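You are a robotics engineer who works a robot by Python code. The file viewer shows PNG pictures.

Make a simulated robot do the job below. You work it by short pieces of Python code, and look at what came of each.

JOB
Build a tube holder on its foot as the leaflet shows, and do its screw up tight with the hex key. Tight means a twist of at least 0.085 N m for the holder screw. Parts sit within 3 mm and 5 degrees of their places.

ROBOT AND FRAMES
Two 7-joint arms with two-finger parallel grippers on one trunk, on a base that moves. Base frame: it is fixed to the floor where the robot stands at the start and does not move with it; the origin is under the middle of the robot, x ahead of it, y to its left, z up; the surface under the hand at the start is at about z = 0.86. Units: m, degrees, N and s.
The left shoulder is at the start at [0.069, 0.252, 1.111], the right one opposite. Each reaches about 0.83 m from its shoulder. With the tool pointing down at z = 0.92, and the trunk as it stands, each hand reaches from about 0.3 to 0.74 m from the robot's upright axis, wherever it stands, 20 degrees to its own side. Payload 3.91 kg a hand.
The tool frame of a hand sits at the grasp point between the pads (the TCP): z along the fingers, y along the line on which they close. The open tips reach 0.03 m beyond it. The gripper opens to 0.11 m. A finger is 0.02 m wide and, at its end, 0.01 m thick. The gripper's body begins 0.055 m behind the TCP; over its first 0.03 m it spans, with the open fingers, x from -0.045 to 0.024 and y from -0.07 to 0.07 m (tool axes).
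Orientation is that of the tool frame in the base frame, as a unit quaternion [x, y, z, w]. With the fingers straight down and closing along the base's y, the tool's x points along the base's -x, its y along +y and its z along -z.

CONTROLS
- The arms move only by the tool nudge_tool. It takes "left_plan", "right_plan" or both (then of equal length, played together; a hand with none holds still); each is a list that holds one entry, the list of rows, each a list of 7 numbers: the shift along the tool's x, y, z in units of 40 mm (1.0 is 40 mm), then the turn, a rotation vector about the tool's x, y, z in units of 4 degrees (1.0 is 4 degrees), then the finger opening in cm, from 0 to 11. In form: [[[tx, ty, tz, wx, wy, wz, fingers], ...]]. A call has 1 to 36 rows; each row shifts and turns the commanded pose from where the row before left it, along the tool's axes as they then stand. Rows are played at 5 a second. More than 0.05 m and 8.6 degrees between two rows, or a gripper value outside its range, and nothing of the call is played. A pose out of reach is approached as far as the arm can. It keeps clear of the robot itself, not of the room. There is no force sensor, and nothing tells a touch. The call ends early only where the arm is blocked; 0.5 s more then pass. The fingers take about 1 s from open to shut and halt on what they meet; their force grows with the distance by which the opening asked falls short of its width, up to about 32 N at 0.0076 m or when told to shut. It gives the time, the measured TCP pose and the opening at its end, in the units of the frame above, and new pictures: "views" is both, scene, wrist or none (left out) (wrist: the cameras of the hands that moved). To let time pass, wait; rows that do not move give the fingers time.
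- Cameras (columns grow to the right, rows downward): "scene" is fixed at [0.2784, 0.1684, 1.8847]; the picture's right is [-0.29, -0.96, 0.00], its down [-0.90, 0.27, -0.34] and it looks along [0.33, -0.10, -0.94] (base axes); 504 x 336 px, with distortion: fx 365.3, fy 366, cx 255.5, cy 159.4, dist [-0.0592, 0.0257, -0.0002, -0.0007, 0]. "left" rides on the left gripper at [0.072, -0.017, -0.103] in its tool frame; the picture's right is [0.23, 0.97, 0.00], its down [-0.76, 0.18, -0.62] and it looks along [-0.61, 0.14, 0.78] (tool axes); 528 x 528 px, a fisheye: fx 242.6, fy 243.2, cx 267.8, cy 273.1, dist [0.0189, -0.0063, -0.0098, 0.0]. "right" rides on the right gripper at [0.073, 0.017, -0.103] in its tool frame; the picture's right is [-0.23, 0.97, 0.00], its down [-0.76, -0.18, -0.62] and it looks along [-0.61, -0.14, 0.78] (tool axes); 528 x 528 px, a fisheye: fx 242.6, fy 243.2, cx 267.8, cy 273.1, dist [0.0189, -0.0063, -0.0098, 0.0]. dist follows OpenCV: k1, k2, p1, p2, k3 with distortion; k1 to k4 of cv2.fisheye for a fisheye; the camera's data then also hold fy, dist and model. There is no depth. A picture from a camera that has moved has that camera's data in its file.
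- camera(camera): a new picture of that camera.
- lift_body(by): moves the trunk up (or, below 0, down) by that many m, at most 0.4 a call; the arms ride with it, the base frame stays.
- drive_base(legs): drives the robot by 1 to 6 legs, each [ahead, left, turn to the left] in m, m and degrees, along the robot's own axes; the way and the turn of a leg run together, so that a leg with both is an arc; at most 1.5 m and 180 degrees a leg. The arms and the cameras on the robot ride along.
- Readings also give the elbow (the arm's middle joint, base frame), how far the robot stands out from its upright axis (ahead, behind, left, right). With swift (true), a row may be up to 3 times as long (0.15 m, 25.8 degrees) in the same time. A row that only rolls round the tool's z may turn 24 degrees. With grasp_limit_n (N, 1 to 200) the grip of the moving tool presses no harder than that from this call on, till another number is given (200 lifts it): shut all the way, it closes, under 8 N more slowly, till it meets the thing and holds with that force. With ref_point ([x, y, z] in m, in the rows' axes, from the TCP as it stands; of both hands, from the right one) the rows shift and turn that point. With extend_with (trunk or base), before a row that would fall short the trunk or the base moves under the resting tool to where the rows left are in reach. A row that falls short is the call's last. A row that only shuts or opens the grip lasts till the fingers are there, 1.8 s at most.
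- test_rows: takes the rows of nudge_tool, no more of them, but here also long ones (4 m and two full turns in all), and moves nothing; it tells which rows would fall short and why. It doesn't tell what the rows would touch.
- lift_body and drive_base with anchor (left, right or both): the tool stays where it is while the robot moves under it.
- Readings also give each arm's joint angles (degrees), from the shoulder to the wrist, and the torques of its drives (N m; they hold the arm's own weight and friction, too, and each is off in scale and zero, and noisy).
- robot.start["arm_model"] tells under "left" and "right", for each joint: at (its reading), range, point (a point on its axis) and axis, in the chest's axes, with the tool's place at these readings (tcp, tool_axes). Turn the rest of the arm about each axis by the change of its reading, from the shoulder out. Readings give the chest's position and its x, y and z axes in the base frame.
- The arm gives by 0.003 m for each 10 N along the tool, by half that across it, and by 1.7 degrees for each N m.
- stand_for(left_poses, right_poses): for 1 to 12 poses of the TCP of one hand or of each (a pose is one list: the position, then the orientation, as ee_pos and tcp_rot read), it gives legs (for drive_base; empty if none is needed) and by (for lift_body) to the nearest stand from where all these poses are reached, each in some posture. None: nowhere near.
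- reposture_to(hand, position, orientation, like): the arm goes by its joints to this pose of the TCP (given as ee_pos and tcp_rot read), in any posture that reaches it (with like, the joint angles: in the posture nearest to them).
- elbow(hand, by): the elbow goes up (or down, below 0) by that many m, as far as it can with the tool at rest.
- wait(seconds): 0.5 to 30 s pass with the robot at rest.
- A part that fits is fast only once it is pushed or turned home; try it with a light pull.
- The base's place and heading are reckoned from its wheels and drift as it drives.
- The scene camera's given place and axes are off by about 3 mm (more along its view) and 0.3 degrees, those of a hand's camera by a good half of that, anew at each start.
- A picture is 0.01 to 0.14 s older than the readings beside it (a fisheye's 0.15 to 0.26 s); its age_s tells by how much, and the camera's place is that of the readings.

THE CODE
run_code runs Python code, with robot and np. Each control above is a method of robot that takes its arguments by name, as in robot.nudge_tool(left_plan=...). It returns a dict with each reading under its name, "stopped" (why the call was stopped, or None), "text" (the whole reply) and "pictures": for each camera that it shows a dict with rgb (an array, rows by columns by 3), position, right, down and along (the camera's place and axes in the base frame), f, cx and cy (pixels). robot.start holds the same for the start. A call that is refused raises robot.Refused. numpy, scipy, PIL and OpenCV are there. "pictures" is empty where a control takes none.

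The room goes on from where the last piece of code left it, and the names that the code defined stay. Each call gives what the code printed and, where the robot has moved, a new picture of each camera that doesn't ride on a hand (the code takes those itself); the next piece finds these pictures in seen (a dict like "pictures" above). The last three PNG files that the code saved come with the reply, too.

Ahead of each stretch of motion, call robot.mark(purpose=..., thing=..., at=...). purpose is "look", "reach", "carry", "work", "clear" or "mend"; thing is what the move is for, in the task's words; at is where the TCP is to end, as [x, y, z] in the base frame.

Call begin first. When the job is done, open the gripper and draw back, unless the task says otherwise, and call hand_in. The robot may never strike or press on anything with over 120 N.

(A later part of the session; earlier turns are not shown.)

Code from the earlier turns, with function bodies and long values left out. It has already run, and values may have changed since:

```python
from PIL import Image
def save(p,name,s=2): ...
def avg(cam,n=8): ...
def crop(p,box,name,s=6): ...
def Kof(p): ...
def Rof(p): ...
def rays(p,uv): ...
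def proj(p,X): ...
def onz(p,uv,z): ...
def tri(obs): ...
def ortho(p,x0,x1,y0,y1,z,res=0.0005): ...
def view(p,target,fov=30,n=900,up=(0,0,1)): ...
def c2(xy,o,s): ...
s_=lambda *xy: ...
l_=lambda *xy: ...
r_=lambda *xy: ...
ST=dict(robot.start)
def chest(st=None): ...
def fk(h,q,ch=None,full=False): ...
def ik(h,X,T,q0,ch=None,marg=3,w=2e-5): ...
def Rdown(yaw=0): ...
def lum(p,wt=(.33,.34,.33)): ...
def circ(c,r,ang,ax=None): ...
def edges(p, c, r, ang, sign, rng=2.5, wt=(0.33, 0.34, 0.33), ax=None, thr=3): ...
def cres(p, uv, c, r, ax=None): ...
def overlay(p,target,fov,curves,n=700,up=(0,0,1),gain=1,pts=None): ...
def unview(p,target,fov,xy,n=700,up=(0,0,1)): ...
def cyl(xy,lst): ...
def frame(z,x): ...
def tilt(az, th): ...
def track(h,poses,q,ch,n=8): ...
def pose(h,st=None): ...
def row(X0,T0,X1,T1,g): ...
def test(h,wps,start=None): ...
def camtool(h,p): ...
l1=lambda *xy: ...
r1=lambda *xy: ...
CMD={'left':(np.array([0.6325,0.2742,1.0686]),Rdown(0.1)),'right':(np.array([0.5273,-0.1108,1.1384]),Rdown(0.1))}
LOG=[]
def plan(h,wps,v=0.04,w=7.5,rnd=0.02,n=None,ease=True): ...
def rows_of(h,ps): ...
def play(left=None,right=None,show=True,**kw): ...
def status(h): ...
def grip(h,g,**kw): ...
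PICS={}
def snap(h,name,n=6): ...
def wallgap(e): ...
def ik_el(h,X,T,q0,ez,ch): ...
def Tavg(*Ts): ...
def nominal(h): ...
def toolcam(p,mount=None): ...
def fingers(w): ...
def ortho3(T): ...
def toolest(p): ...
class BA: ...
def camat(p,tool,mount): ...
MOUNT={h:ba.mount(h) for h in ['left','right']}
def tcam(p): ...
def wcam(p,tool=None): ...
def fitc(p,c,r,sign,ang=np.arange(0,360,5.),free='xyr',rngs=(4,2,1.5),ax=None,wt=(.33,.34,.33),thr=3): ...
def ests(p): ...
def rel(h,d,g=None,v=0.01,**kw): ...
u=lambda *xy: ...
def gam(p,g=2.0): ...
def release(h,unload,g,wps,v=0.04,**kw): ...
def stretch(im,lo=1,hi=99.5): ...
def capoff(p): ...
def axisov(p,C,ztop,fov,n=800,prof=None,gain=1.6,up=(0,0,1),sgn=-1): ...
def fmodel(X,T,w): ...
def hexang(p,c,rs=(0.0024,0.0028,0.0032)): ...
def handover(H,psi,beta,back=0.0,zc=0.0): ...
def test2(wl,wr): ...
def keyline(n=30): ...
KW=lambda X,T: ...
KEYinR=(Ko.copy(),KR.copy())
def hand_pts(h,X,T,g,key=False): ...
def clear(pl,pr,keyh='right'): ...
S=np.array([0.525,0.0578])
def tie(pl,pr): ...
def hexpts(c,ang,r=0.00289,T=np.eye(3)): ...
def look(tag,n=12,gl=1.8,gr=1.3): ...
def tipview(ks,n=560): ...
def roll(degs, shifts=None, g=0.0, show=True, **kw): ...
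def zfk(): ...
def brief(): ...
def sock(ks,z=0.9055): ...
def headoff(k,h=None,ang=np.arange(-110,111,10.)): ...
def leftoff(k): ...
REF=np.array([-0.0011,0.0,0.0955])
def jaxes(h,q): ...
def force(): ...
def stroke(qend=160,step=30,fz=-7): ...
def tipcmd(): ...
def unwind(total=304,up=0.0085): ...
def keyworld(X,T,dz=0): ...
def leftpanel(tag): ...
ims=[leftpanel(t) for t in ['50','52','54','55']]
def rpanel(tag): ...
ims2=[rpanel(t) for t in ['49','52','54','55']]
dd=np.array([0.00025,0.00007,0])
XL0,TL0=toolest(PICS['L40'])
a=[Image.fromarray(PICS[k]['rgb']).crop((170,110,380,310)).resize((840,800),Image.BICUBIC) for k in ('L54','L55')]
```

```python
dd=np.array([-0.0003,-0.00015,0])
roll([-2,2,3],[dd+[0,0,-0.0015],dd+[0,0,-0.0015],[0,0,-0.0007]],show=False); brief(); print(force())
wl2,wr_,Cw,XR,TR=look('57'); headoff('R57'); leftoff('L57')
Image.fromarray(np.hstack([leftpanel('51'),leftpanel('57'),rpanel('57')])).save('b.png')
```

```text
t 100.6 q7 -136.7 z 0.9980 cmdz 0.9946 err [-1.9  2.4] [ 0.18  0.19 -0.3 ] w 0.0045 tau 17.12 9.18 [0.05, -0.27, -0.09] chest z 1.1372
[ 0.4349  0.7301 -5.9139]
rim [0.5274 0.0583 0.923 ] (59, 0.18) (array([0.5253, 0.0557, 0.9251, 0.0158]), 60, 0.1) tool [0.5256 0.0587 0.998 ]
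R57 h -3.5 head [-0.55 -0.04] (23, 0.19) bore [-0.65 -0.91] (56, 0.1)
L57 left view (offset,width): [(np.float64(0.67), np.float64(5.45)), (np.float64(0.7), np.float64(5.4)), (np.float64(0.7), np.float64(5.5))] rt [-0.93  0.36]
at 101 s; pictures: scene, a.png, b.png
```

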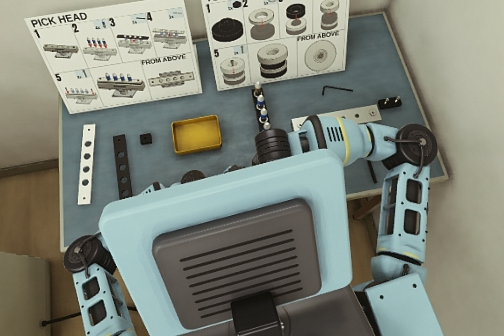

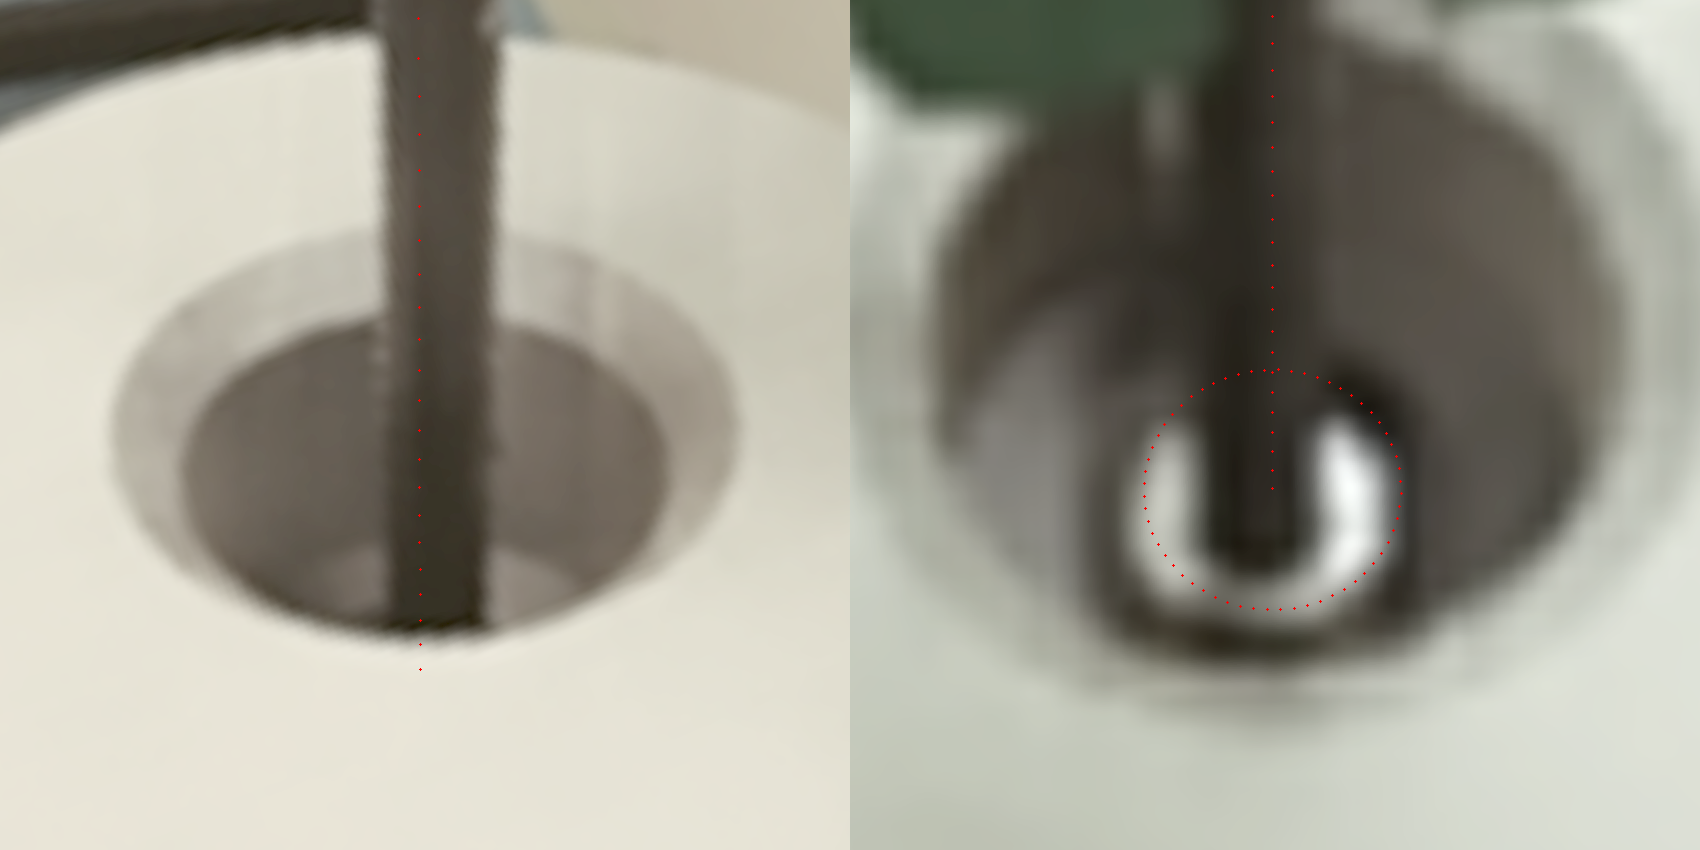

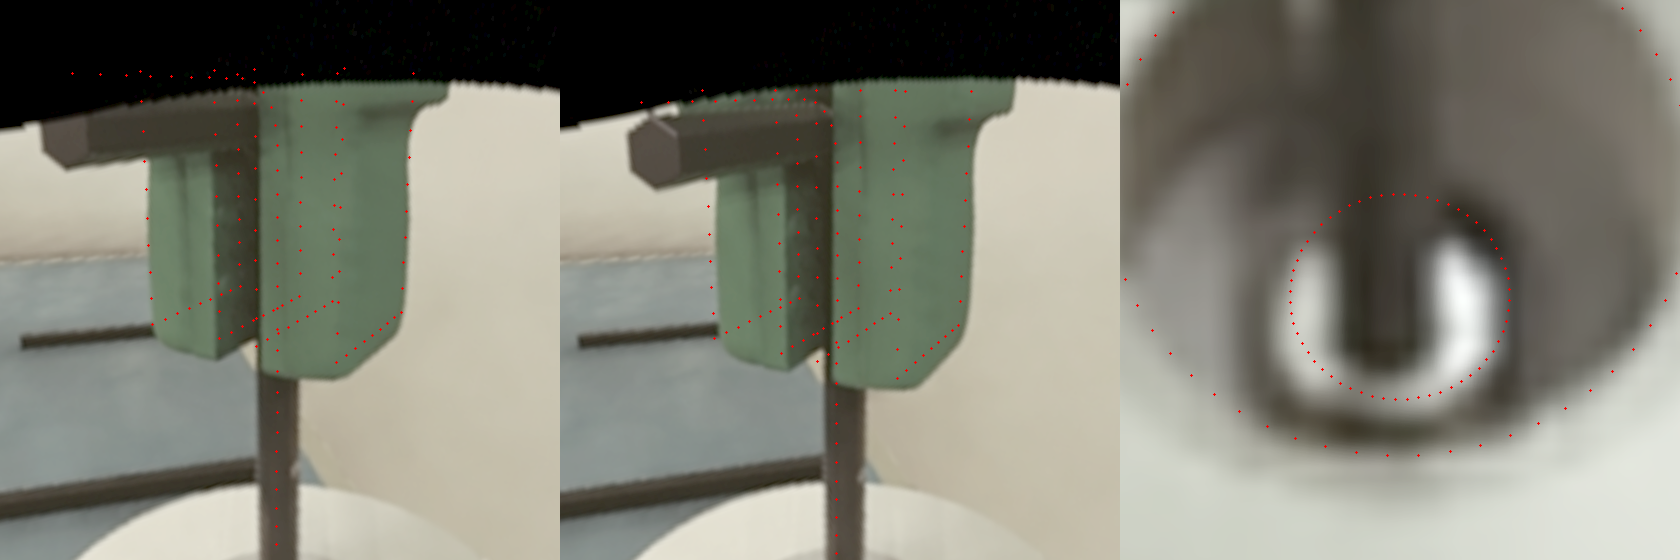

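```python
res=stroke(13)
wl2,wr_,Cw,XR,TR=look('58'); headoff('R58'); leftoff('L58')
if not res:
    res=stroke(163)
    wl2,wr_,Cw,XR,TR=look('59'); headoff('R59'); leftoff('L59')
    Image.fromarray(np.vstack([np.hstack([leftpanel('54'),leftpanel('59'),leftpanel('58')]),np.hstack([rpanel('54'),rpanel('59'),rpanel('58')])])).save('b.png')
```

```text
t 101.4 q7 -106.5 z 0.9970 cmdz 0.9944 err [-1.8  1.6] [ 0.03 -0.34 -0.13] w 0.0045 tau 16.52 9.77 [-0.02, -0.39, -0.04] chest z 1.1341
    F [ 0.7  1.3 -6.3]
t 102.3 q7 -76.9 z 0.9970 cmdz 0.9943 err [0.4 0. ] [0.06 0.34 0.01] w 0.0045 tau 17.28 9.95 [-0.37, -0.21, -0.07] chest z 1.132
    F [ 1.7  0.5 -5.4]
t 103.1 q7 -46.6 z 0.9971 cmdz 0.9941 err [-0.1  1.1] [ 0.26 -0.25 -0.  ] w 0.0045 tau 16.6 7.87 [-0.02, -0.68, 0.03] chest z 1.132
    F [ 1.   2.1 -9.1]
t 103.9 q7 -16.7 z 0.9972 cmdz 0.9942 err [-0.6  1.7] [ 0.06 -0.65 -0.19] w 0.0045 tau 16.36 8.66 [-0.2, -0.88, 0.0] chest z 1.1335
    F [ 1.6  2.6 -9. ]
t 104.8 q7 12.6 z 0.9965 cmdz 0.9943 err [-0.2  1.8] [ 0.08 -0.51  0.04] w 0.0045 tau 16.32 8.94 [-0.13, -0.59, -0.04] chest z 1.1391
    F [ 1.2  1.8 -8.2]
rim [0.5262 0.0571 0.923 ] (60, 0.22) (array([0.5254, 0.0563, 0.9244, 0.0158]), 62, 0.1) tool [0.5271 0.0589 0.9967]
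R58 h -4.8 head [ 0.3  -0.63] (23, 0.21) bore [-0.76  0.03] (56, 0.18)
L58 left view (offset,width): [(np.float64(0.72), np.float64(4.85)), (np.float64(0.5), np.float64(4.9)), (np.float64(0.45), np.float64(4.9))] rt [-0.94  0.35]
t 105.7 q7 42.7 z 0.9963 cmdz 0.9943 err [-0.8  1.7] [-0.11 -0.04  0.26] w 0.0045 tau 17.19 8.57 [0.05, -0.22, 0.02] chest z 1.1388
    F [ 0.4  0.6 -6.6]
t 106.5 q7 72.1 z 0.9968 cmdz 0.9942 err [-1.3  0.7] [ 0.34  0.03 -0.05] w 0.0045 tau 17.19 9.39 [-0.55, 0.25, -0.11] chest z 1.1338
    F [ 2.2 -1.1 -5.9]
t 107.4 q7 101.8 z 0.9963 cmdz 0.9940 err [-0.7  1.3] [ 0.43 -0.19  0.08] w 0.0045 tau 16.23 7.82 [-0.3, 0.37, 0.0] chest z 1.1358
    F [ 1.3 -1.5 -9.1]
t 108.4 q7 131.9 z 0.9967 cmdz 0.9941 err [0.1 2.4] [ 0.41  0.06 -0.06] w 0.0045 tau 14.6 6.91 [0.29, 0.6, -0.1] chest z 1.1356
    F [ -0.7  -1.9 -11.6]
t 109.2 q7 161.9 z 0.9966 cmdz 0.9943 err [-0.   2.4] [ 0.41 -0.04 -0.21] w 0.0045 tau 14.73 8.02 [0.65, 0.41, -0.08] chest z 1.1356
    F [-1.7 -1.3 -9.3]
rim [0.526 0.059 0.923] (60, 0.1) (array([0.5258, 0.0557, 0.9235, 0.0158]), 61, 0.1) tool [0.5252 0.058  0.9962]
R59 h -5.3 head [-0.14 -0.28] (23, 0.21) bore [-0.14 -0.27] (57, 0.11)
L59 left view (offset,width): [(np.float64(-0.0), np.float64(5.4)), (np.float64(0.22), np.float64(5.35)), (np.float64(0.42), np.float64(5.45))] rt [-0.94  0.34]
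at 109 s; pictures: scene, a.png, b.png
```

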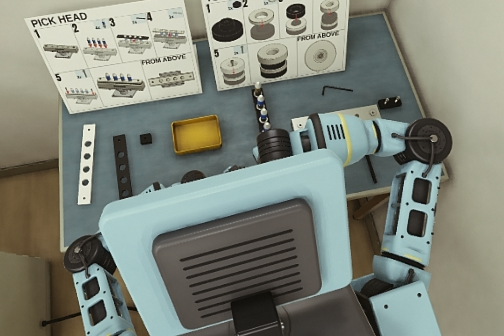

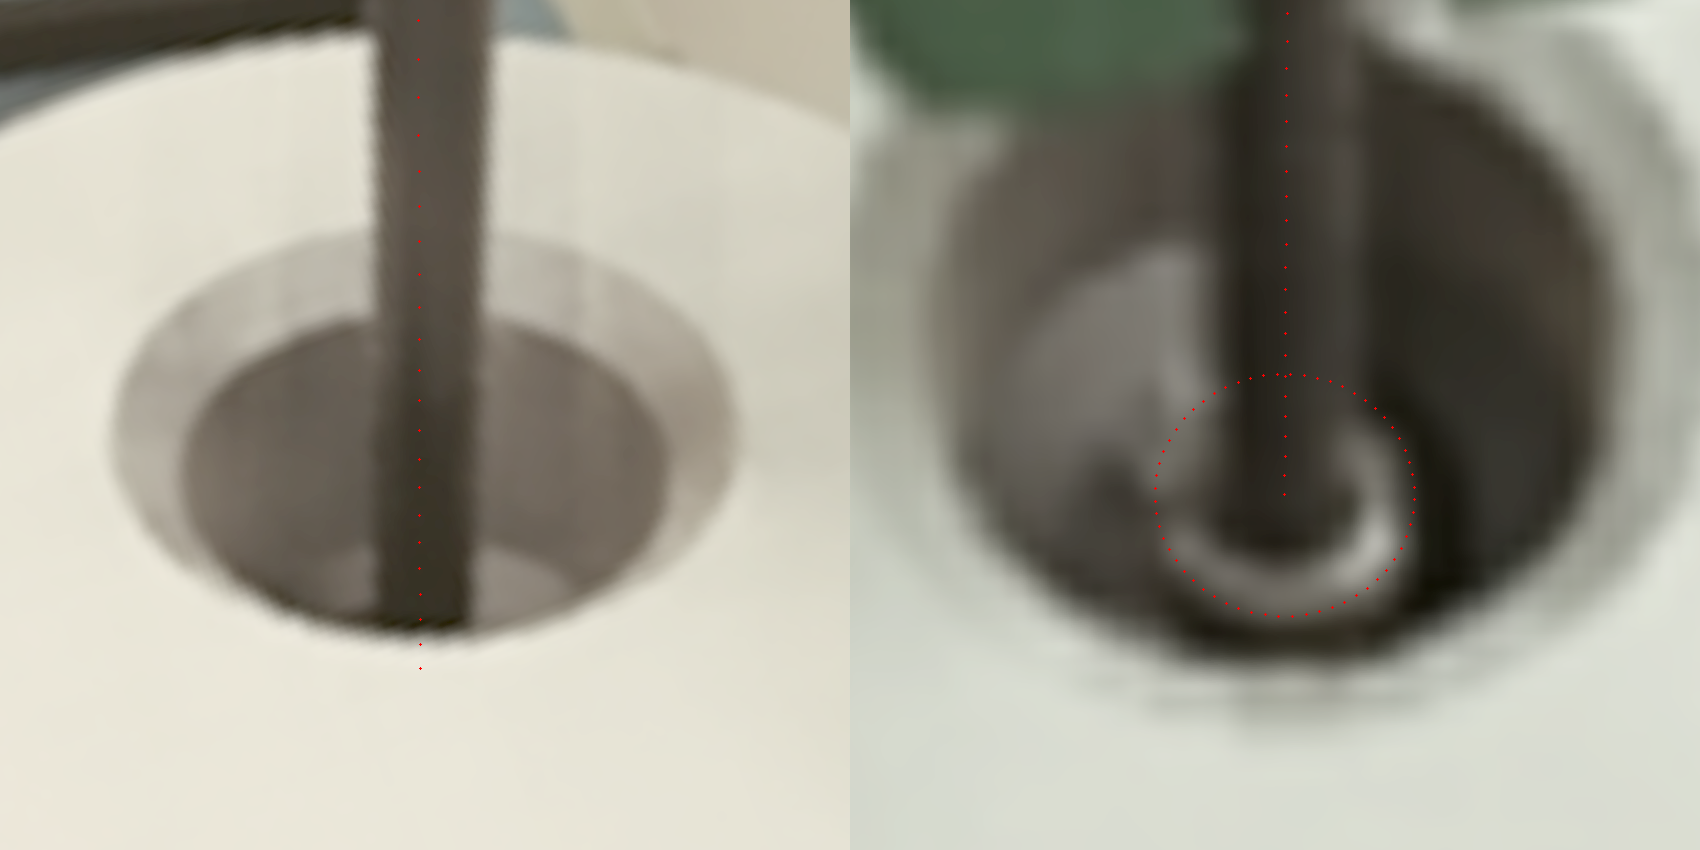

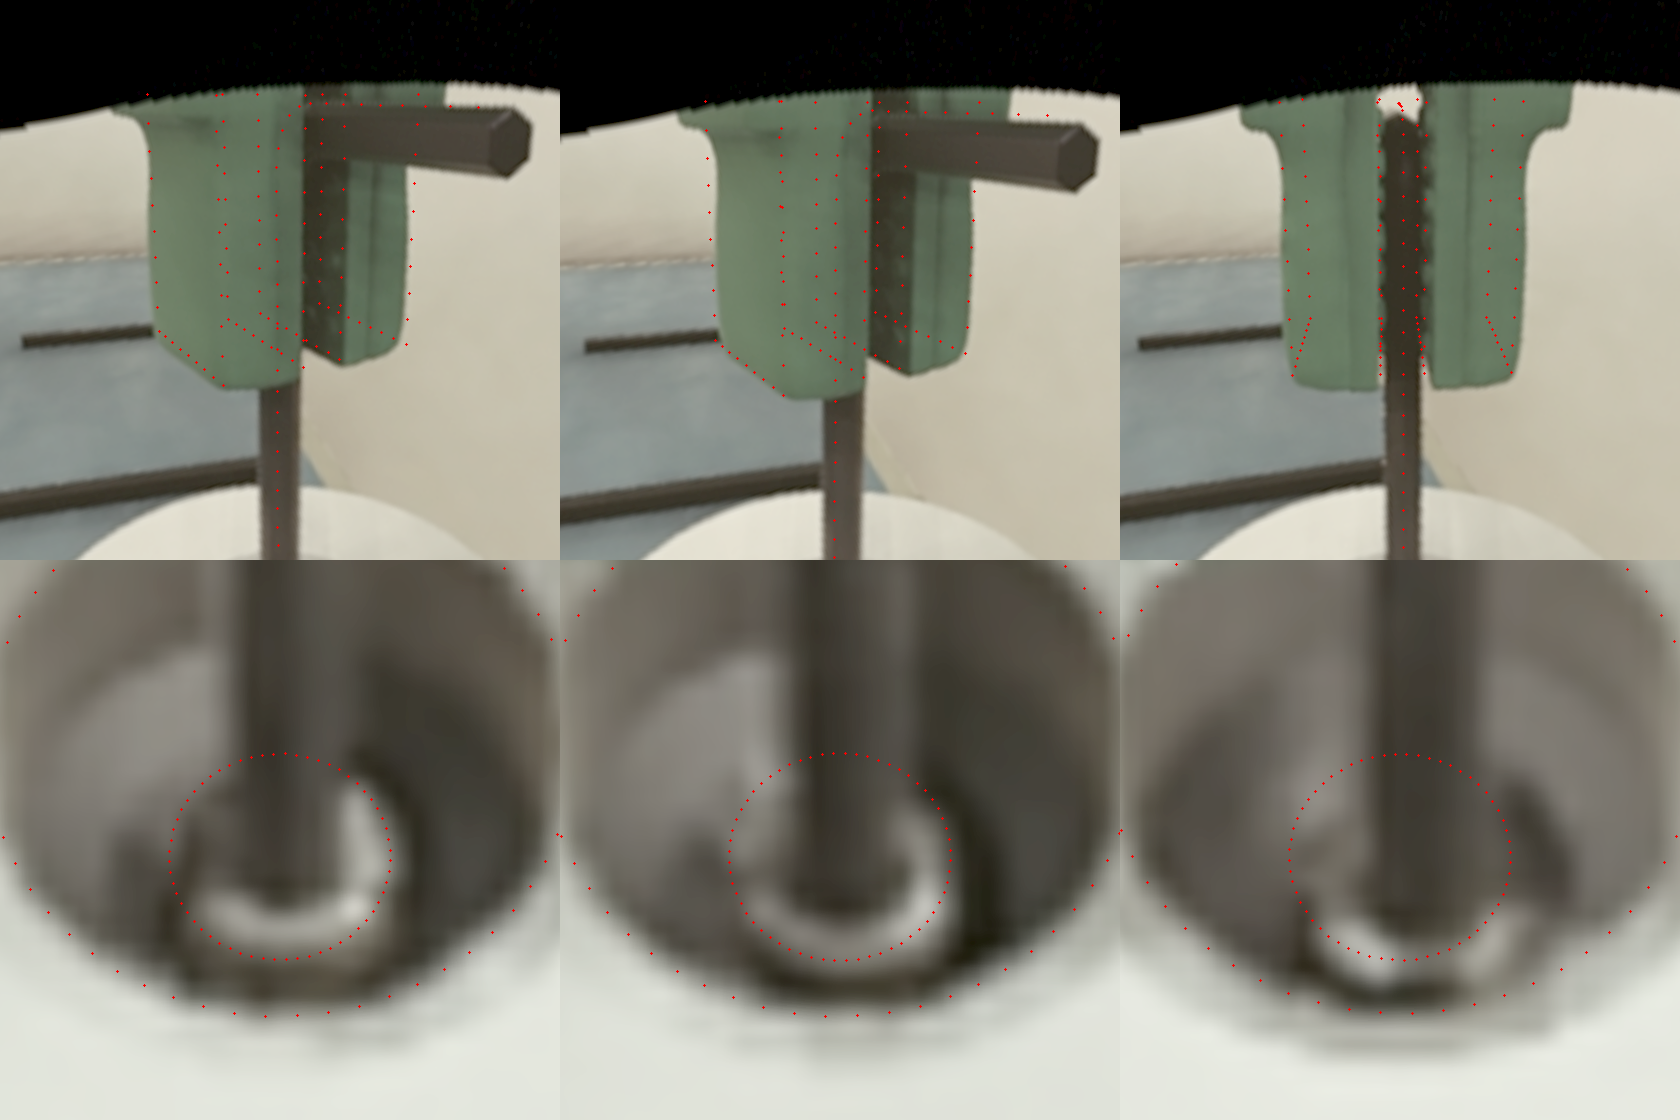

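```python
print(brief())
print({k:(v if not hasattr(v,'shape') else v) for k,v in ST.items() if k not in ('pictures','text')})
```

```text
t 109.2 q7 161.9 z 0.9966 cmdz 0.9943 err [-0.   2.4] [ 0.41 -0.04 -0.21] w 0.0045 tau 14.73 8.02 [0.65, 0.41, -0.08] chest z 1.1356
(-0.08, 0.0045)
{'stopped': None, 'clock': 109.2, 'left_ee_pos': [0.5306, 0.0788, 0.886], 'left_tcp_rot': [-0.547, 0.653, -0.339, -0.4], 'left_gripper_width': 0.067, 'left_joint angles': [88.5, 22.7, -80.8, 99.9, 102.4, -37.9, 134.8], 'left_joint torques': [10.64, -1.19, 7.24, 1.4, 0.23, -0.2, -0.02], 'left_elbow': [0.4528, 0.5341, 0.9778], 'right_ee_pos': [0.5258, 0.0575, 0.9972], 'right_tcp_rot': [0.77, -0.638, 0.002, -0.003], 'right_gripper_width': 0.0045, 'right_joint angles': [127.9, 36.4, -90.7, 118.6, -80.5, 90.5, 161.9], 'right_joint torques': [14.73, 0.5, 8.02, -1.13, 0.65, 0.41, -0.08], 'right_elbow': [0.4535, -0.2457, 1.1784], 'trunk travel left (down, up)': [-0.39, 0.124], 'robot x, y, heading': [0.1061, 0.178, 0.3], 'stands out': [0.511, 0.295, 0.417, 0.486], 'chest position': [0.1531, 0.18, 1.1356], 'chest axes': [[0.8857, 0.0045, -0.4642], [-0.0052, 1.0, -0.0003], [0.4642, 0.0027, 0.8857]], 'arm_model': {'left': {'at': [121.08, 43.57, -67.29, 96.34, 94.52, -113.81, 54.07], 'range': [[-66.0, 170.0], [-23.0, 147.0], [-147.0, 147.0], [2.0, 144.0], [-164.0, 164.0], [-115.0, 115.0], [-172.0, 172.0]], 'point': [[0.02, 0.182, 0.0], [0.02, 0.252, 0.0], [0.082, 0.3208, 0.0373], [0.2369, 0.4613, 0.1442], [0.2835, 0.4069, 0.2179], [0.3409, 0.2522, 0.346], [0.3675, 0.2522, 0.2979]], 'axis': [[0.0, -1.0, 0.0], [-0.5162, 0.0, 0.8565], [-0.6206, -0.6892, -0.374], [0.7041, -0.2797, -0.6527], [-0.2746, 0.7404, -0.6135], [-0.7083, -0.5872, -0.3917], [-0.4841, 0.0003, 0.875]], 'slides': [False, False, False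, False, False, False, False], 'tcp': [0.4329, 0.2521, 0.1798], 'tool_axes': [[-0.875, -0.0005, -0.4841], [-0.0003, 1.0, -0.0005], [0.4841, -0.0003, -0.875]]}, 'right': {'at': [131.37, 31.45, -65.21, 108.66, -68.1, 115.16, -95.41], 'range': [[-66.0, 170.0], [-23.0, 147.0], [-147.0, 147.0], [2.0, 144.0], [-164.0, 164.0], [-115.0, 115.0], [-172.0, 172.0]], 'point': [[0.02, -0.182, 0.0], [0.02, -0.252, 0.0], [0.0839, -0.3041, 0.0563], [0.2354, -0.4024, 0.2065], [0.2415, -0.3212, 0.2693], [0.2142, -0.1331, 0.3558], [0.2409, -0.1331, 0.3077]], 'axis': [[0.0, -1.0, 0.0], [0.6609, 0.0, -0.7505], [0.6402, -0.5217, 0.5638], [-0.7642, -0.3577, 0.5367], [-0.1306, 0.9007, 0.4143], [-0.8711, 0.0953, -0.4818], [0.484, 0.0006, -0.875]], 'slides': [False, False, False, False, False, False, False], 'tcp': [0.3062, -0.133, 0.1895], 'tool_axes': [[-0.875, 0.001, -0.484], [0.0005, 1.0, 0.001], [0.484, 0.0006, -0.875]]}}, "right joints allow a turn about the tool's z of": [10.0, -330.0], 'stopped in row 5 (right hand)': 'the arm was blocked; the commanded pose is now the measured one', "left joints allow a turn about the tool's z of": [310.0, -70.0]}
at 109 s; pictures: none, as the robot has not moved
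```

```python
robot.mark(purpose='work',thing='holder screw (wind the wrist back for the next stroke of the hex key)',at=[0.525,0.057,1.004])
unwind()
look('60'); headoff('R60',h=toolest(PICS['R60'])[0][2]-1.0005); leftoff('L60')
```

```text
t 112.9 q7 -140.5 z 1.0034 cmdz 1.0028 err [-0.4  2.4] [-0.09  0.21 -0.17] w 0.0045 tau 18.8 10.52 [0.22, 0.12, -0.07] chest z 1.1349
[-0.1912 -0.5268 -0.5634]
rim [0.5275 0.058  0.923 ] (59, 0.1) (array([0.5258, 0.0555, 0.9239, 0.0158]), 56, 0.12) tool [0.5241 0.0576 1.0037]
R60 h 3.2 head [-3.21 -1.42] (21, 0.19) bore [-2.68 -2.03] (57, 0.1)
L60 left view (offset,width): [(np.float64(2.0), np.float64(5.3)), (np.float64(2.15), np.float64(5.3)), (np.float64(2.17), np.float64(5.35))] rt [-0.94  0.35]
at 113 s; pictures: scene, a.png
```

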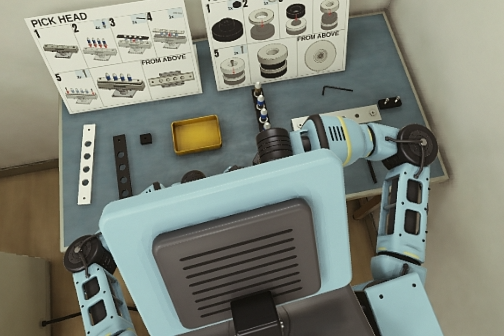

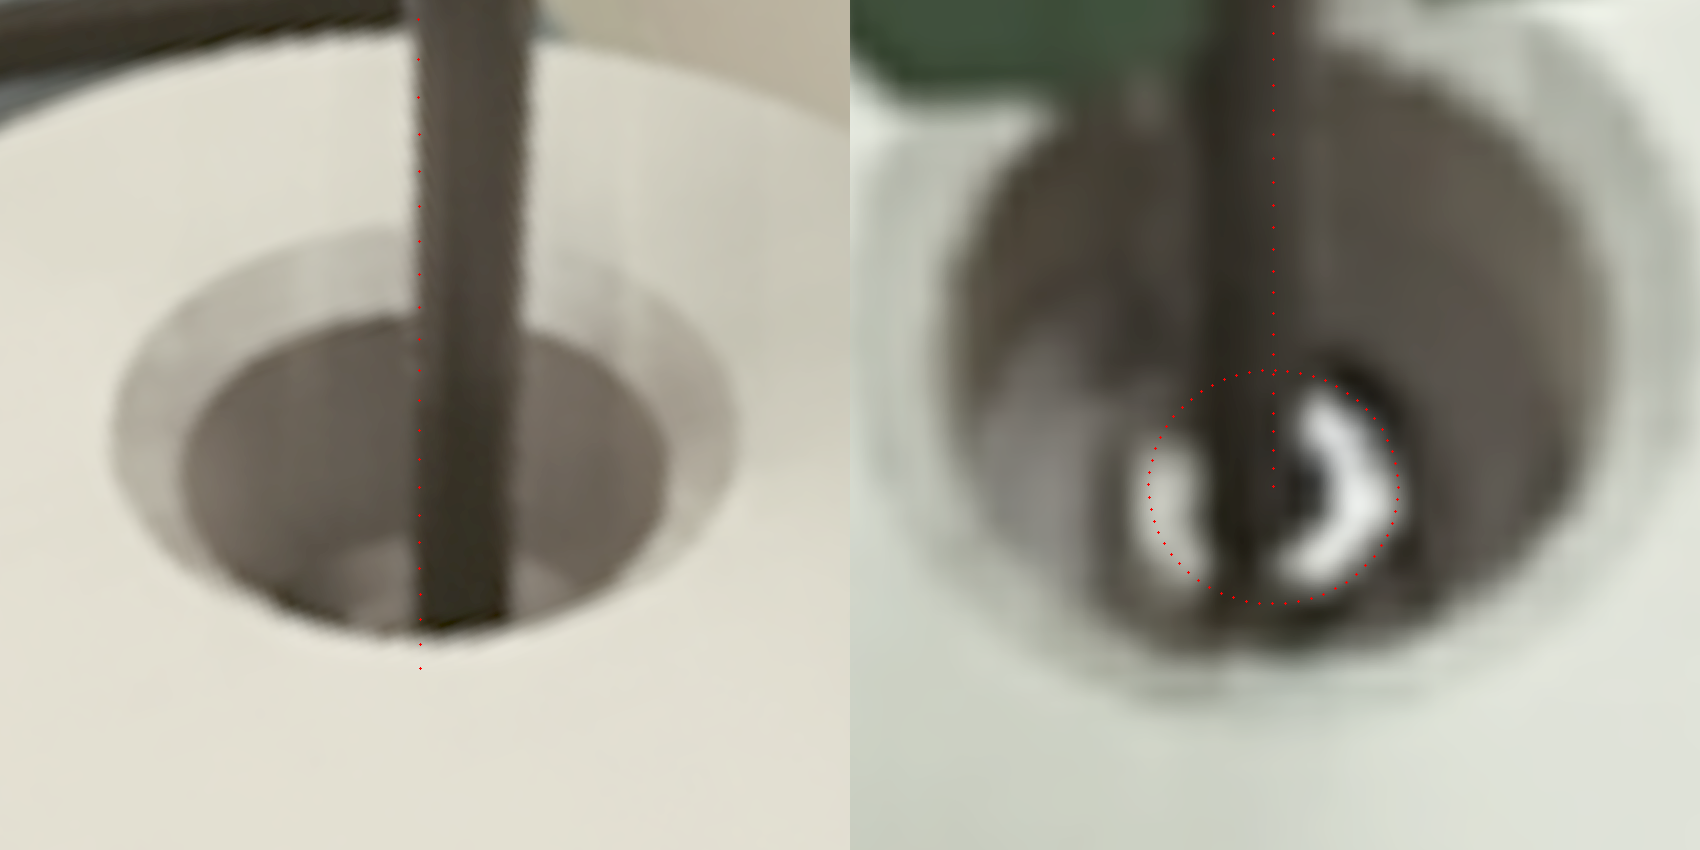

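```python
print([k for k in PICS if k[0] in 'LR' and k[1:3].isdigit() and int(k[1:3])>=52])
for k in ['R55','R56','R57','R58','R59','R60']:
    if k in PICS:
        X,T=toolest(PICS[k]); print(k,X.round(4),'yaw',np.degrees(np.arctan2(-T[1,0],-T[0,0])).round(1))
        try:
            headoff(k,h=X[2]-1.001); leftoff('L'+k[1:])
        except Exception as e: print(e)
for s,c in LOG[-20:]:
    X,T=c['right']; print(s['clock'],s['right_joint angles'][6],(X+T@REF).round(4),s['right_ee_pos'])
```

```text
['L52', 'R52', 'L53', 'R53', 'L54', 'R54', 'L55', 'R55', 'L56', 'R56', 'L57', 'R57', 'L58', 'R58', 'L59', 'R59', 'L60', 'R60']
R55 [0.5258 0.058  1.004 ] yaw 43.2
R55 h 3.0 head [-1.81 -0.32] (23, 0.11) bore [-2.06 -1.07] (57, 0.1)
L55 left view (offset,width): [(np.float64(1.07), np.float64(5.35)), (np.float64(1.07), np.float64(5.35)), (np.float64(1.1), np.float64(5.4))] rt [-0.93  0.36]
R56 [0.5274 0.0581 1.0002] yaw 43.4
R56 h -0.8 head [-0.45  0.08] (23, 0.09) bore [-0.69 -0.85] (57, 0.11)
L56 left view (offset,width): [(np.float64(0.62), np.float64(5.35)), (np.float64(0.57), np.float64(5.35)), (np.float64(0.5), np.float64(5.4))] rt [-0.93  0.36]
R57 [0.5256 0.0587 0.998 ] yaw 40.5
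R57 h -3.0 head [-0.7  -0.11] (23, 0.19) bore [-0.83 -0.96] (56, 0.11)
L57 left view (offset,width): [(np.float64(0.67), np.float64(5.45)), (np.float64(0.7), np.float64(5.4)), (np.float64(0.7), np.float64(5.5))] rt [-0.93  0.36]
R58 [0.5271 0.0589 0.9967] yaw -109.6
R58 h -4.3 head [ 0.13 -0.66] (23, 0.19) bore [-0.94 -0.01] (57, 0.17)
L58 left view (offset,width): [(np.float64(0.72), np.float64(4.85)), (np.float64(0.5), np.float64(4.9)), (np.float64(0.45), np.float64(4.9))] rt [-0.94  0.35]
R59 [0.5252 0.058  0.9962] yaw 100.7
R59 h -4.8 head [-0.31 -0.32] (23, 0.21) bore [-0.33 -0.31] (57, 0.1)
L59 left view (offset,width): [(np.float64(-0.0), np.float64(5.4)), (np.float64(0.22), np.float64(5.35)), (np.float64(0.42), np.float64(5.45))] rt [-0.94  0.34]
R60 [0.5241 0.0576 1.0037] yaw 44.7
R60 h 2.7 head [-3.04 -1.36] (21, 0.2) bore [-2.49 -1.97] (57, 0.1)
L60 left view (offset,width): [(np.float64(2.0), np.float64(5.3)), (np.float64(2.15), np.float64(5.3)), (np.float64(2.17), np.float64(5.35))] rt [-0.94  0.35]
90.2 29.0 [0.5268 0.0568 0.9   ] [0.5265, 0.0602, 0.998]
91.1 58.5 [0.5267 0.0566 0.9   ] [0.5267, 0.0587, 0.9969]
92.0 88.3 [0.5268 0.0565 0.8996] [0.5266, 0.0562, 0.9981]
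92.9 118.1 [0.5265 0.0567 0.8994] [0.5267, 0.0562, 0.998]
93.7 148.2 [0.5264 0.0567 0.8995] [0.5271, 0.0571, 0.9972]
94.5 162.7 [0.5265 0.0569 0.8995] [0.5272, 0.057, 0.9971]
98.1 -139.6 [0.5265 0.0569 0.908 ] [0.5256, 0.058, 1.0042]
99.7 -139.9 [0.5279 0.0573 0.9028] [0.5276, 0.0586, 0.9996]
100.6 -136.7 [0.5273 0.057  0.8991] [0.5246, 0.0587, 0.9968]
101.4 -106.5 [0.5272 0.0569 0.8989] [0.5243, 0.0583, 0.9967]
102.3 -76.9 [0.5271 0.0567 0.8988] [0.5265, 0.0571, 0.9964]
103.1 -46.6 [0.5268 0.0566 0.8986] [0.526, 0.0586, 0.9969]
103.9 -16.7 [0.5266 0.0563 0.8987] [0.5259, 0.059, 0.9968]
104.8 12.6 [0.5264 0.0558 0.8988] [0.5265, 0.0587, 0.9967]
105.7 42.7 [0.5262 0.0555 0.8988] [0.5262, 0.0579, 0.9963]
106.5 72.1 [0.5261 0.0554 0.8987] [0.5259, 0.0563, 0.997]
107.4 101.8 [0.5257 0.0556 0.8985] [0.526, 0.0566, 0.9964]
108.4 131.9 [0.5255 0.0559 0.8986] [0.5263, 0.0574, 0.9972]
109.2 161.9 [0.5256 0.0562 0.8988] [0.5258, 0.0575, 0.9972]
112.9 -140.5 [0.5256 0.0562 0.9073] [0.5244, 0.0578, 1.0032]
at 113 s; pictures: none, as the robot has not moved
```

```python
robot.mark(purpose='work',thing='holder screw (set the hex key into its socket)',at=[0.526,0.058,0.996])
D_=np.array([0.0023,0.0008,0])
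roll([0,0,3,3,-4,-4,2],[D_*.5+[0,0,-0.003],D_*.25+[0,0,-0.0024],D_*.07,D_*.07,D_*.07,D_*.04,D_*0],show=False); brief(); print(force())
look('61'); headoff('R61',h=toolest(PICS['R61'])[0][2]-1.0005); leftoff('L61')
```

```text
t 114.5 q7 -141.3 z 0.9976 cmdz 0.9974 err [-0.6  0.9] [-0.3   0.13 -0.17] w 0.0045 tau 20.19 10.94 [-0.43, 0.34, -0.08] chest z 1.1349
[ 1.8447 -1.3769  1.2866]
rim [0.5271 0.0579 0.923 ] (61, 0.1) (array([0.526 , 0.0555, 0.9236, 0.0158]), 61, 0.12) tool [0.5274 0.0577 0.9972]
R61 h -3.3 head [-0.73  0.34] (21, 0.12) bore [-0.13  0.02] (57, 0.1)
L61 left view (offset,width): [(np.float64(-0.23), np.float64(5.45)), (np.float64(-0.38), np.float64(5.35)), (np.float64(-0.5), np.float64(5.5))] rt [-0.94  0.35]
at 115 s; pictures: scene, a.png
```

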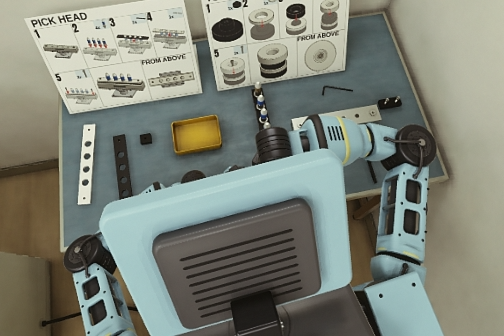

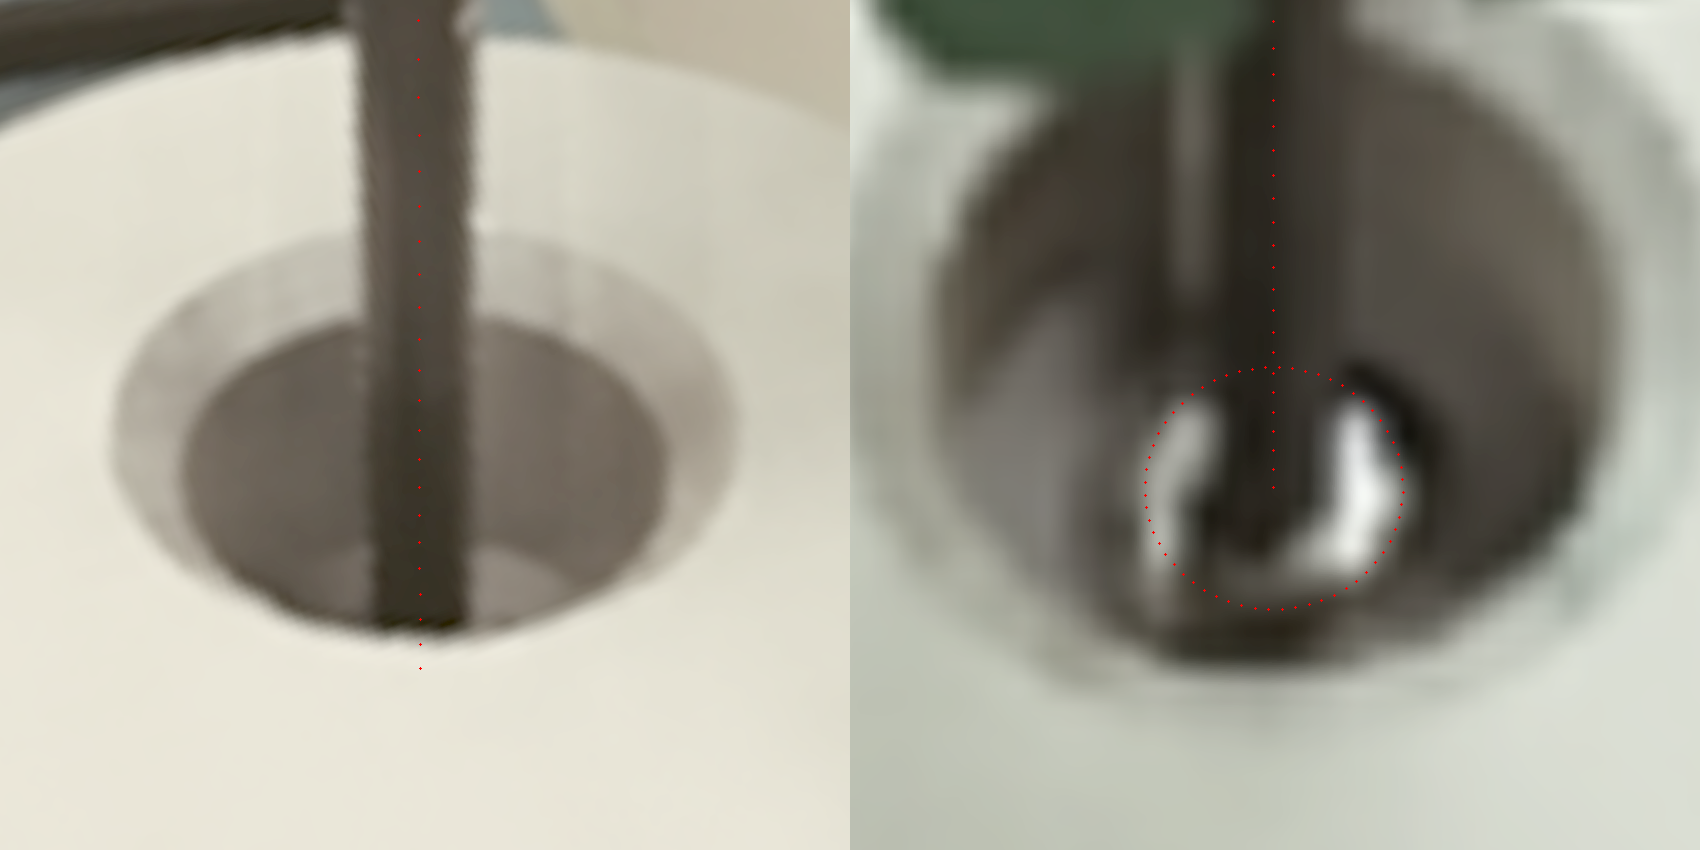

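```python
robot.mark(purpose='work',thing='holder screw (turn it in with the hex key)',at=[0.526,0.058,0.996])
roll([3,5],[[-0.0002,0.0001,-0.0017],[-0.0002,0.0001,-0.0016]],show=False); brief(); print(force())
if zfk()<0.9975:
    res=stroke(163)
    print(res)
look('62'); headoff('R62',h=toolest(PICS['R62'])[0][2]-1.0005); leftoff('L62')
```

```text
t 115.4 q7 -132.6 z 0.9967 cmdz 0.9941 err [-1.3  3. ] [ 0.14 -0.07  0.03] w 0.0045 tau 17.67 9.63 [0.02, -0.01, -0.07] chest z 1.1349
[ 0.4436 -0.0482 -4.1552]
t 116.3 q7 -102.9 z 0.9964 cmdz 0.9938 err [-0.9  2.6] [-0.11 -0.01 -0.04] w 0.0045 tau 16.59 7.43 [-0.3, 0.03, 0.03] chest z 1.1337
    F [ 1.5 -0.3 -9.5]
t 117.2 q7 -72.8 z 0.9962 cmdz 0.9939 err [-0.2  0.1] [ 0.02 -0.47 -0.07] w 0.0045 tau 15.93 7.88 [0.64, -0.31, -0.03] chest z 1.1395
    F [-1.4  1.  -8.6]
t 118.0 q7 -43.1 z 0.9965 cmdz 0.9939 err [-0.5  1.2] [ 0.31 -0.15 -0.01] w 0.0045 tau 16.84 9.33 [0.19, -0.62, -0.05] chest z 1.1394
    F [ 0.1  2.1 -6.3]
t 118.9 q7 -12.5 z 0.9956 cmdz 0.9938 err [-0.5  1.4] [-0.13 -0.49  0.34] w 0.0045 tau 16.65 8.61 [-0.13, -0.68, -0.13] chest z 1.1319
    F [ 1.2  2.1 -8.3]
t 119.7 q7 17.1 z 0.9955 cmdz 0.9938 err [-0.9  1.4] [-0.35 -0.09  0.07] w 0.0045 tau 16.8 8.45 [-0.08, -0.14, -0.07] chest z 1.1364
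    F [ 0.9  0.2 -7.5]
t 120.7 q7 46.9 z 0.9953 cmdz 0.9938 err [-0.7  2.1] [-0.15 -0.29  0.25] w 0.0045 tau 16.81 9.24 [-0.34, -0.65, -0.08] chest z 1.1363
    F [ 1.9  1.9 -7.5]
t 121.5 q7 76.2 z 0.9966 cmdz 0.9937 err [-0.4  1.6] [ 0.13 -0.34 -0.04] w 0.0045 tau 17.48 8.63 [-0.52, 0.07, -0.1] chest z 1.1357
    F [ 2.3 -0.7 -6.7]
t 122.3 q7 106.3 z 0.9958 cmdz 0.9936 err [-0.3  1.9] [ 0.09 -0.14  0.15] w 0.0045 tau 16.74 9.73 [-0.55, 0.2, 0.01] chest z 1.1378
    F [ 2.3 -1.  -6.2]
t 123.2 q7 135.8 z 0.9958 cmdz 0.9935 err [0.4 1.9] [ 0.1  -0.31 -0.11] w 0.0045 tau 15.17 8.07 [-0.38, 0.12, 0.03] chest z 1.138
    F [  1.8  -0.7 -10.8]
t 124.2 q7 163.7 z 0.9950 cmdz 0.9937 err [0.4 1.8] [-0.06 -0.25  0.38] w 0.0045 tau 17.08 7.34 [-0.28, 0.7, 0.0] chest z 1.138
    F [ 1.1 -2.6 -7.9]
False
rim [0.5263 0.0585 0.923 ] (58, 0.1) (array([0.5254, 0.0555, 0.9232, 0.0158]), 62, 0.1) tool [0.5266 0.0578 0.9948]
R62 h -5.7 head [-0.3   0.18] (21, 0.25) bore [-0.3   0.22] (57, 0.1)
L62 left view (offset,width): [(np.float64(-0.1), np.float64(5.5)), (np.float64(-0.15), np.float64(5.4)), (np.float64(-0.2), np.float64(5.5))] rt [-0.94  0.35]
at 124 s; pictures: scene, a.png
```

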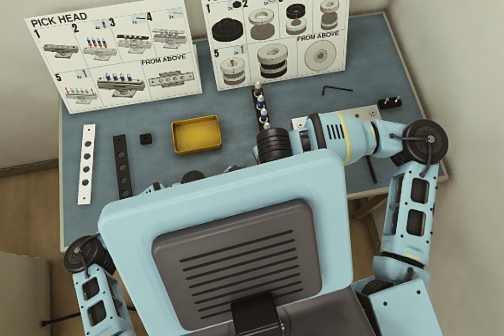

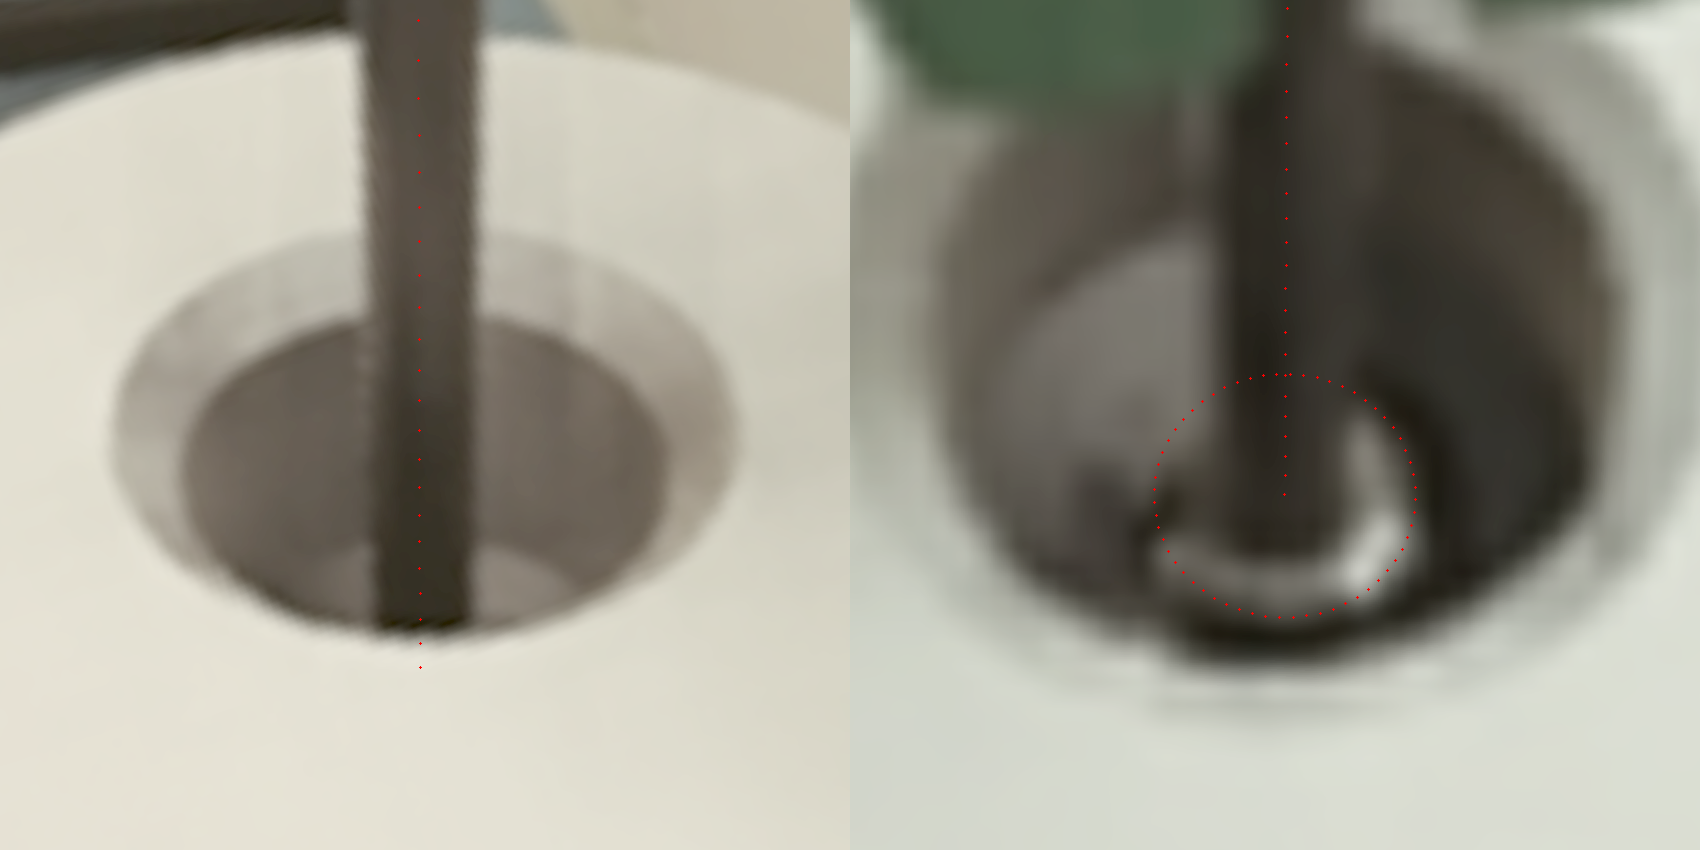

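```python
vals=[]
for i in range(6):
    r=robot.camera(camera='right'); vals.append((r.get('clock'),r.get('right_joint torques'),r.get('left_joint torques'),r.get('right_gripper_width')))
for v in vals: print(v)
print(r['text'][:600])
t7=[(s['clock'],s['right_joint angles'][6],s['right_joint torques'][6]) for s,c in LOG[-48:]]
print(t7)
```

```text
(None, None, None, None)
(None, None, None, None)
(None, None, None, None)
(None, None, None, None)
(None, None, None, None)
(None, None, None, None)
taken
[(72.4, -156.0, -0.07), (73.4, -155.9, 0.03), (76.6, -85.7, -0.05), (77.5, -56.2, 0.11), (78.4, -56.6, -0.17), (79.8, -136.2, -0.04), (81.1, -136.3, 0.01), (81.5, -136.1, -0.01), (82.0, -135.7, -0.12), (82.9, -135.6, 0.01), (84.7, -136.3, -0.06), (85.8, -120.2, -0.08), (86.7, -90.1, -0.15), (87.6, -60.4, -0.09), (88.4, -30.5, -0.05), (89.4, -0.5, 0.0), (90.2, 29.0, -0.06), (91.1, 58.5, -0.01), (92.0, 88.3, -0.02), (92.9, 118.1, 0.01), (93.7, 148.2, -0.01), (94.5, 162.7, -0.09), (98.1, -139.6, -0.12), (99.7, -139.9, 0.03), (100.6, -136.7, -0.09), (101.4, -106.5, -0.04), (102.3, -76.9, -0.07), (103.1, -46.6, 0.03), (103.9, -16.7, 0.0), (104.8, 12.6, -0.04), (105.7, 42.7, 0.02), (106.5, 72.1, -0.11), (107.4, 101.8, 0.0), (108.4, 131.9, -0.1), (109.2, 161.9, -0.08), (112.9, -140.5, -0.07), (114.5, -141.3, -0.08), (115.4, -132.6, -0.07), (116.3, -102.9, 0.03), (117.2, -72.8, -0.03), (118.0, -43.1, -0.05), (118.9, -12.5, -0.13), (119.7, 17.1, -0.07), (120.7, 46.9, -0.08), (121.5, 76.2, -0.1), (122.3, 106.3, 0.01), (123.2, 135.8, 0.03), (124.2, 163.7, 0.0)]
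at 124 s; pictures: none, as the robot has not moved
```

```python
X,T=CMD['right']; print((X+T@REF).round(4))
robot.mark(purpose='work',thing='holder screw (wind the wrist back for the next stroke of the hex key)',at=[0.526,0.058,1.002])
unwind()
look('63'); headoff('R63',h=toolest(PICS['R63'])[0][2]-0.9995); leftoff('L63')
```

```text
[0.5256 0.0564 0.8982]
t 127.9 q7 -139.6 z 1.0012 cmdz 1.0022 err [1.7 1.4] [-0.04  0.11  0.12] w 0.0045 tau 18.38 11.08 [-0.03, 0.0, -0.1] chest z 1.133
[ 0.5653 -0.099  -1.0874]
rim [0.5274 0.0588 0.923 ] (61, 0.1) (array([0.5254, 0.0556, 0.9236, 0.0158]), 60, 0.11) tool [0.526  0.0578 1.0013]
R63 h 1.8 head [-2.3  -0.29] (23, 0.19) bore [-2.01 -0.25] (57, 0.19)
L63 left view (offset,width): [(np.float64(0.2), np.float64(5.4)), (np.float64(0.22), np.float64(5.35)), (np.float64(0.2), np.float64(5.4))] rt [-0.94  0.35]
at 128 s; pictures: scene, a.png
```

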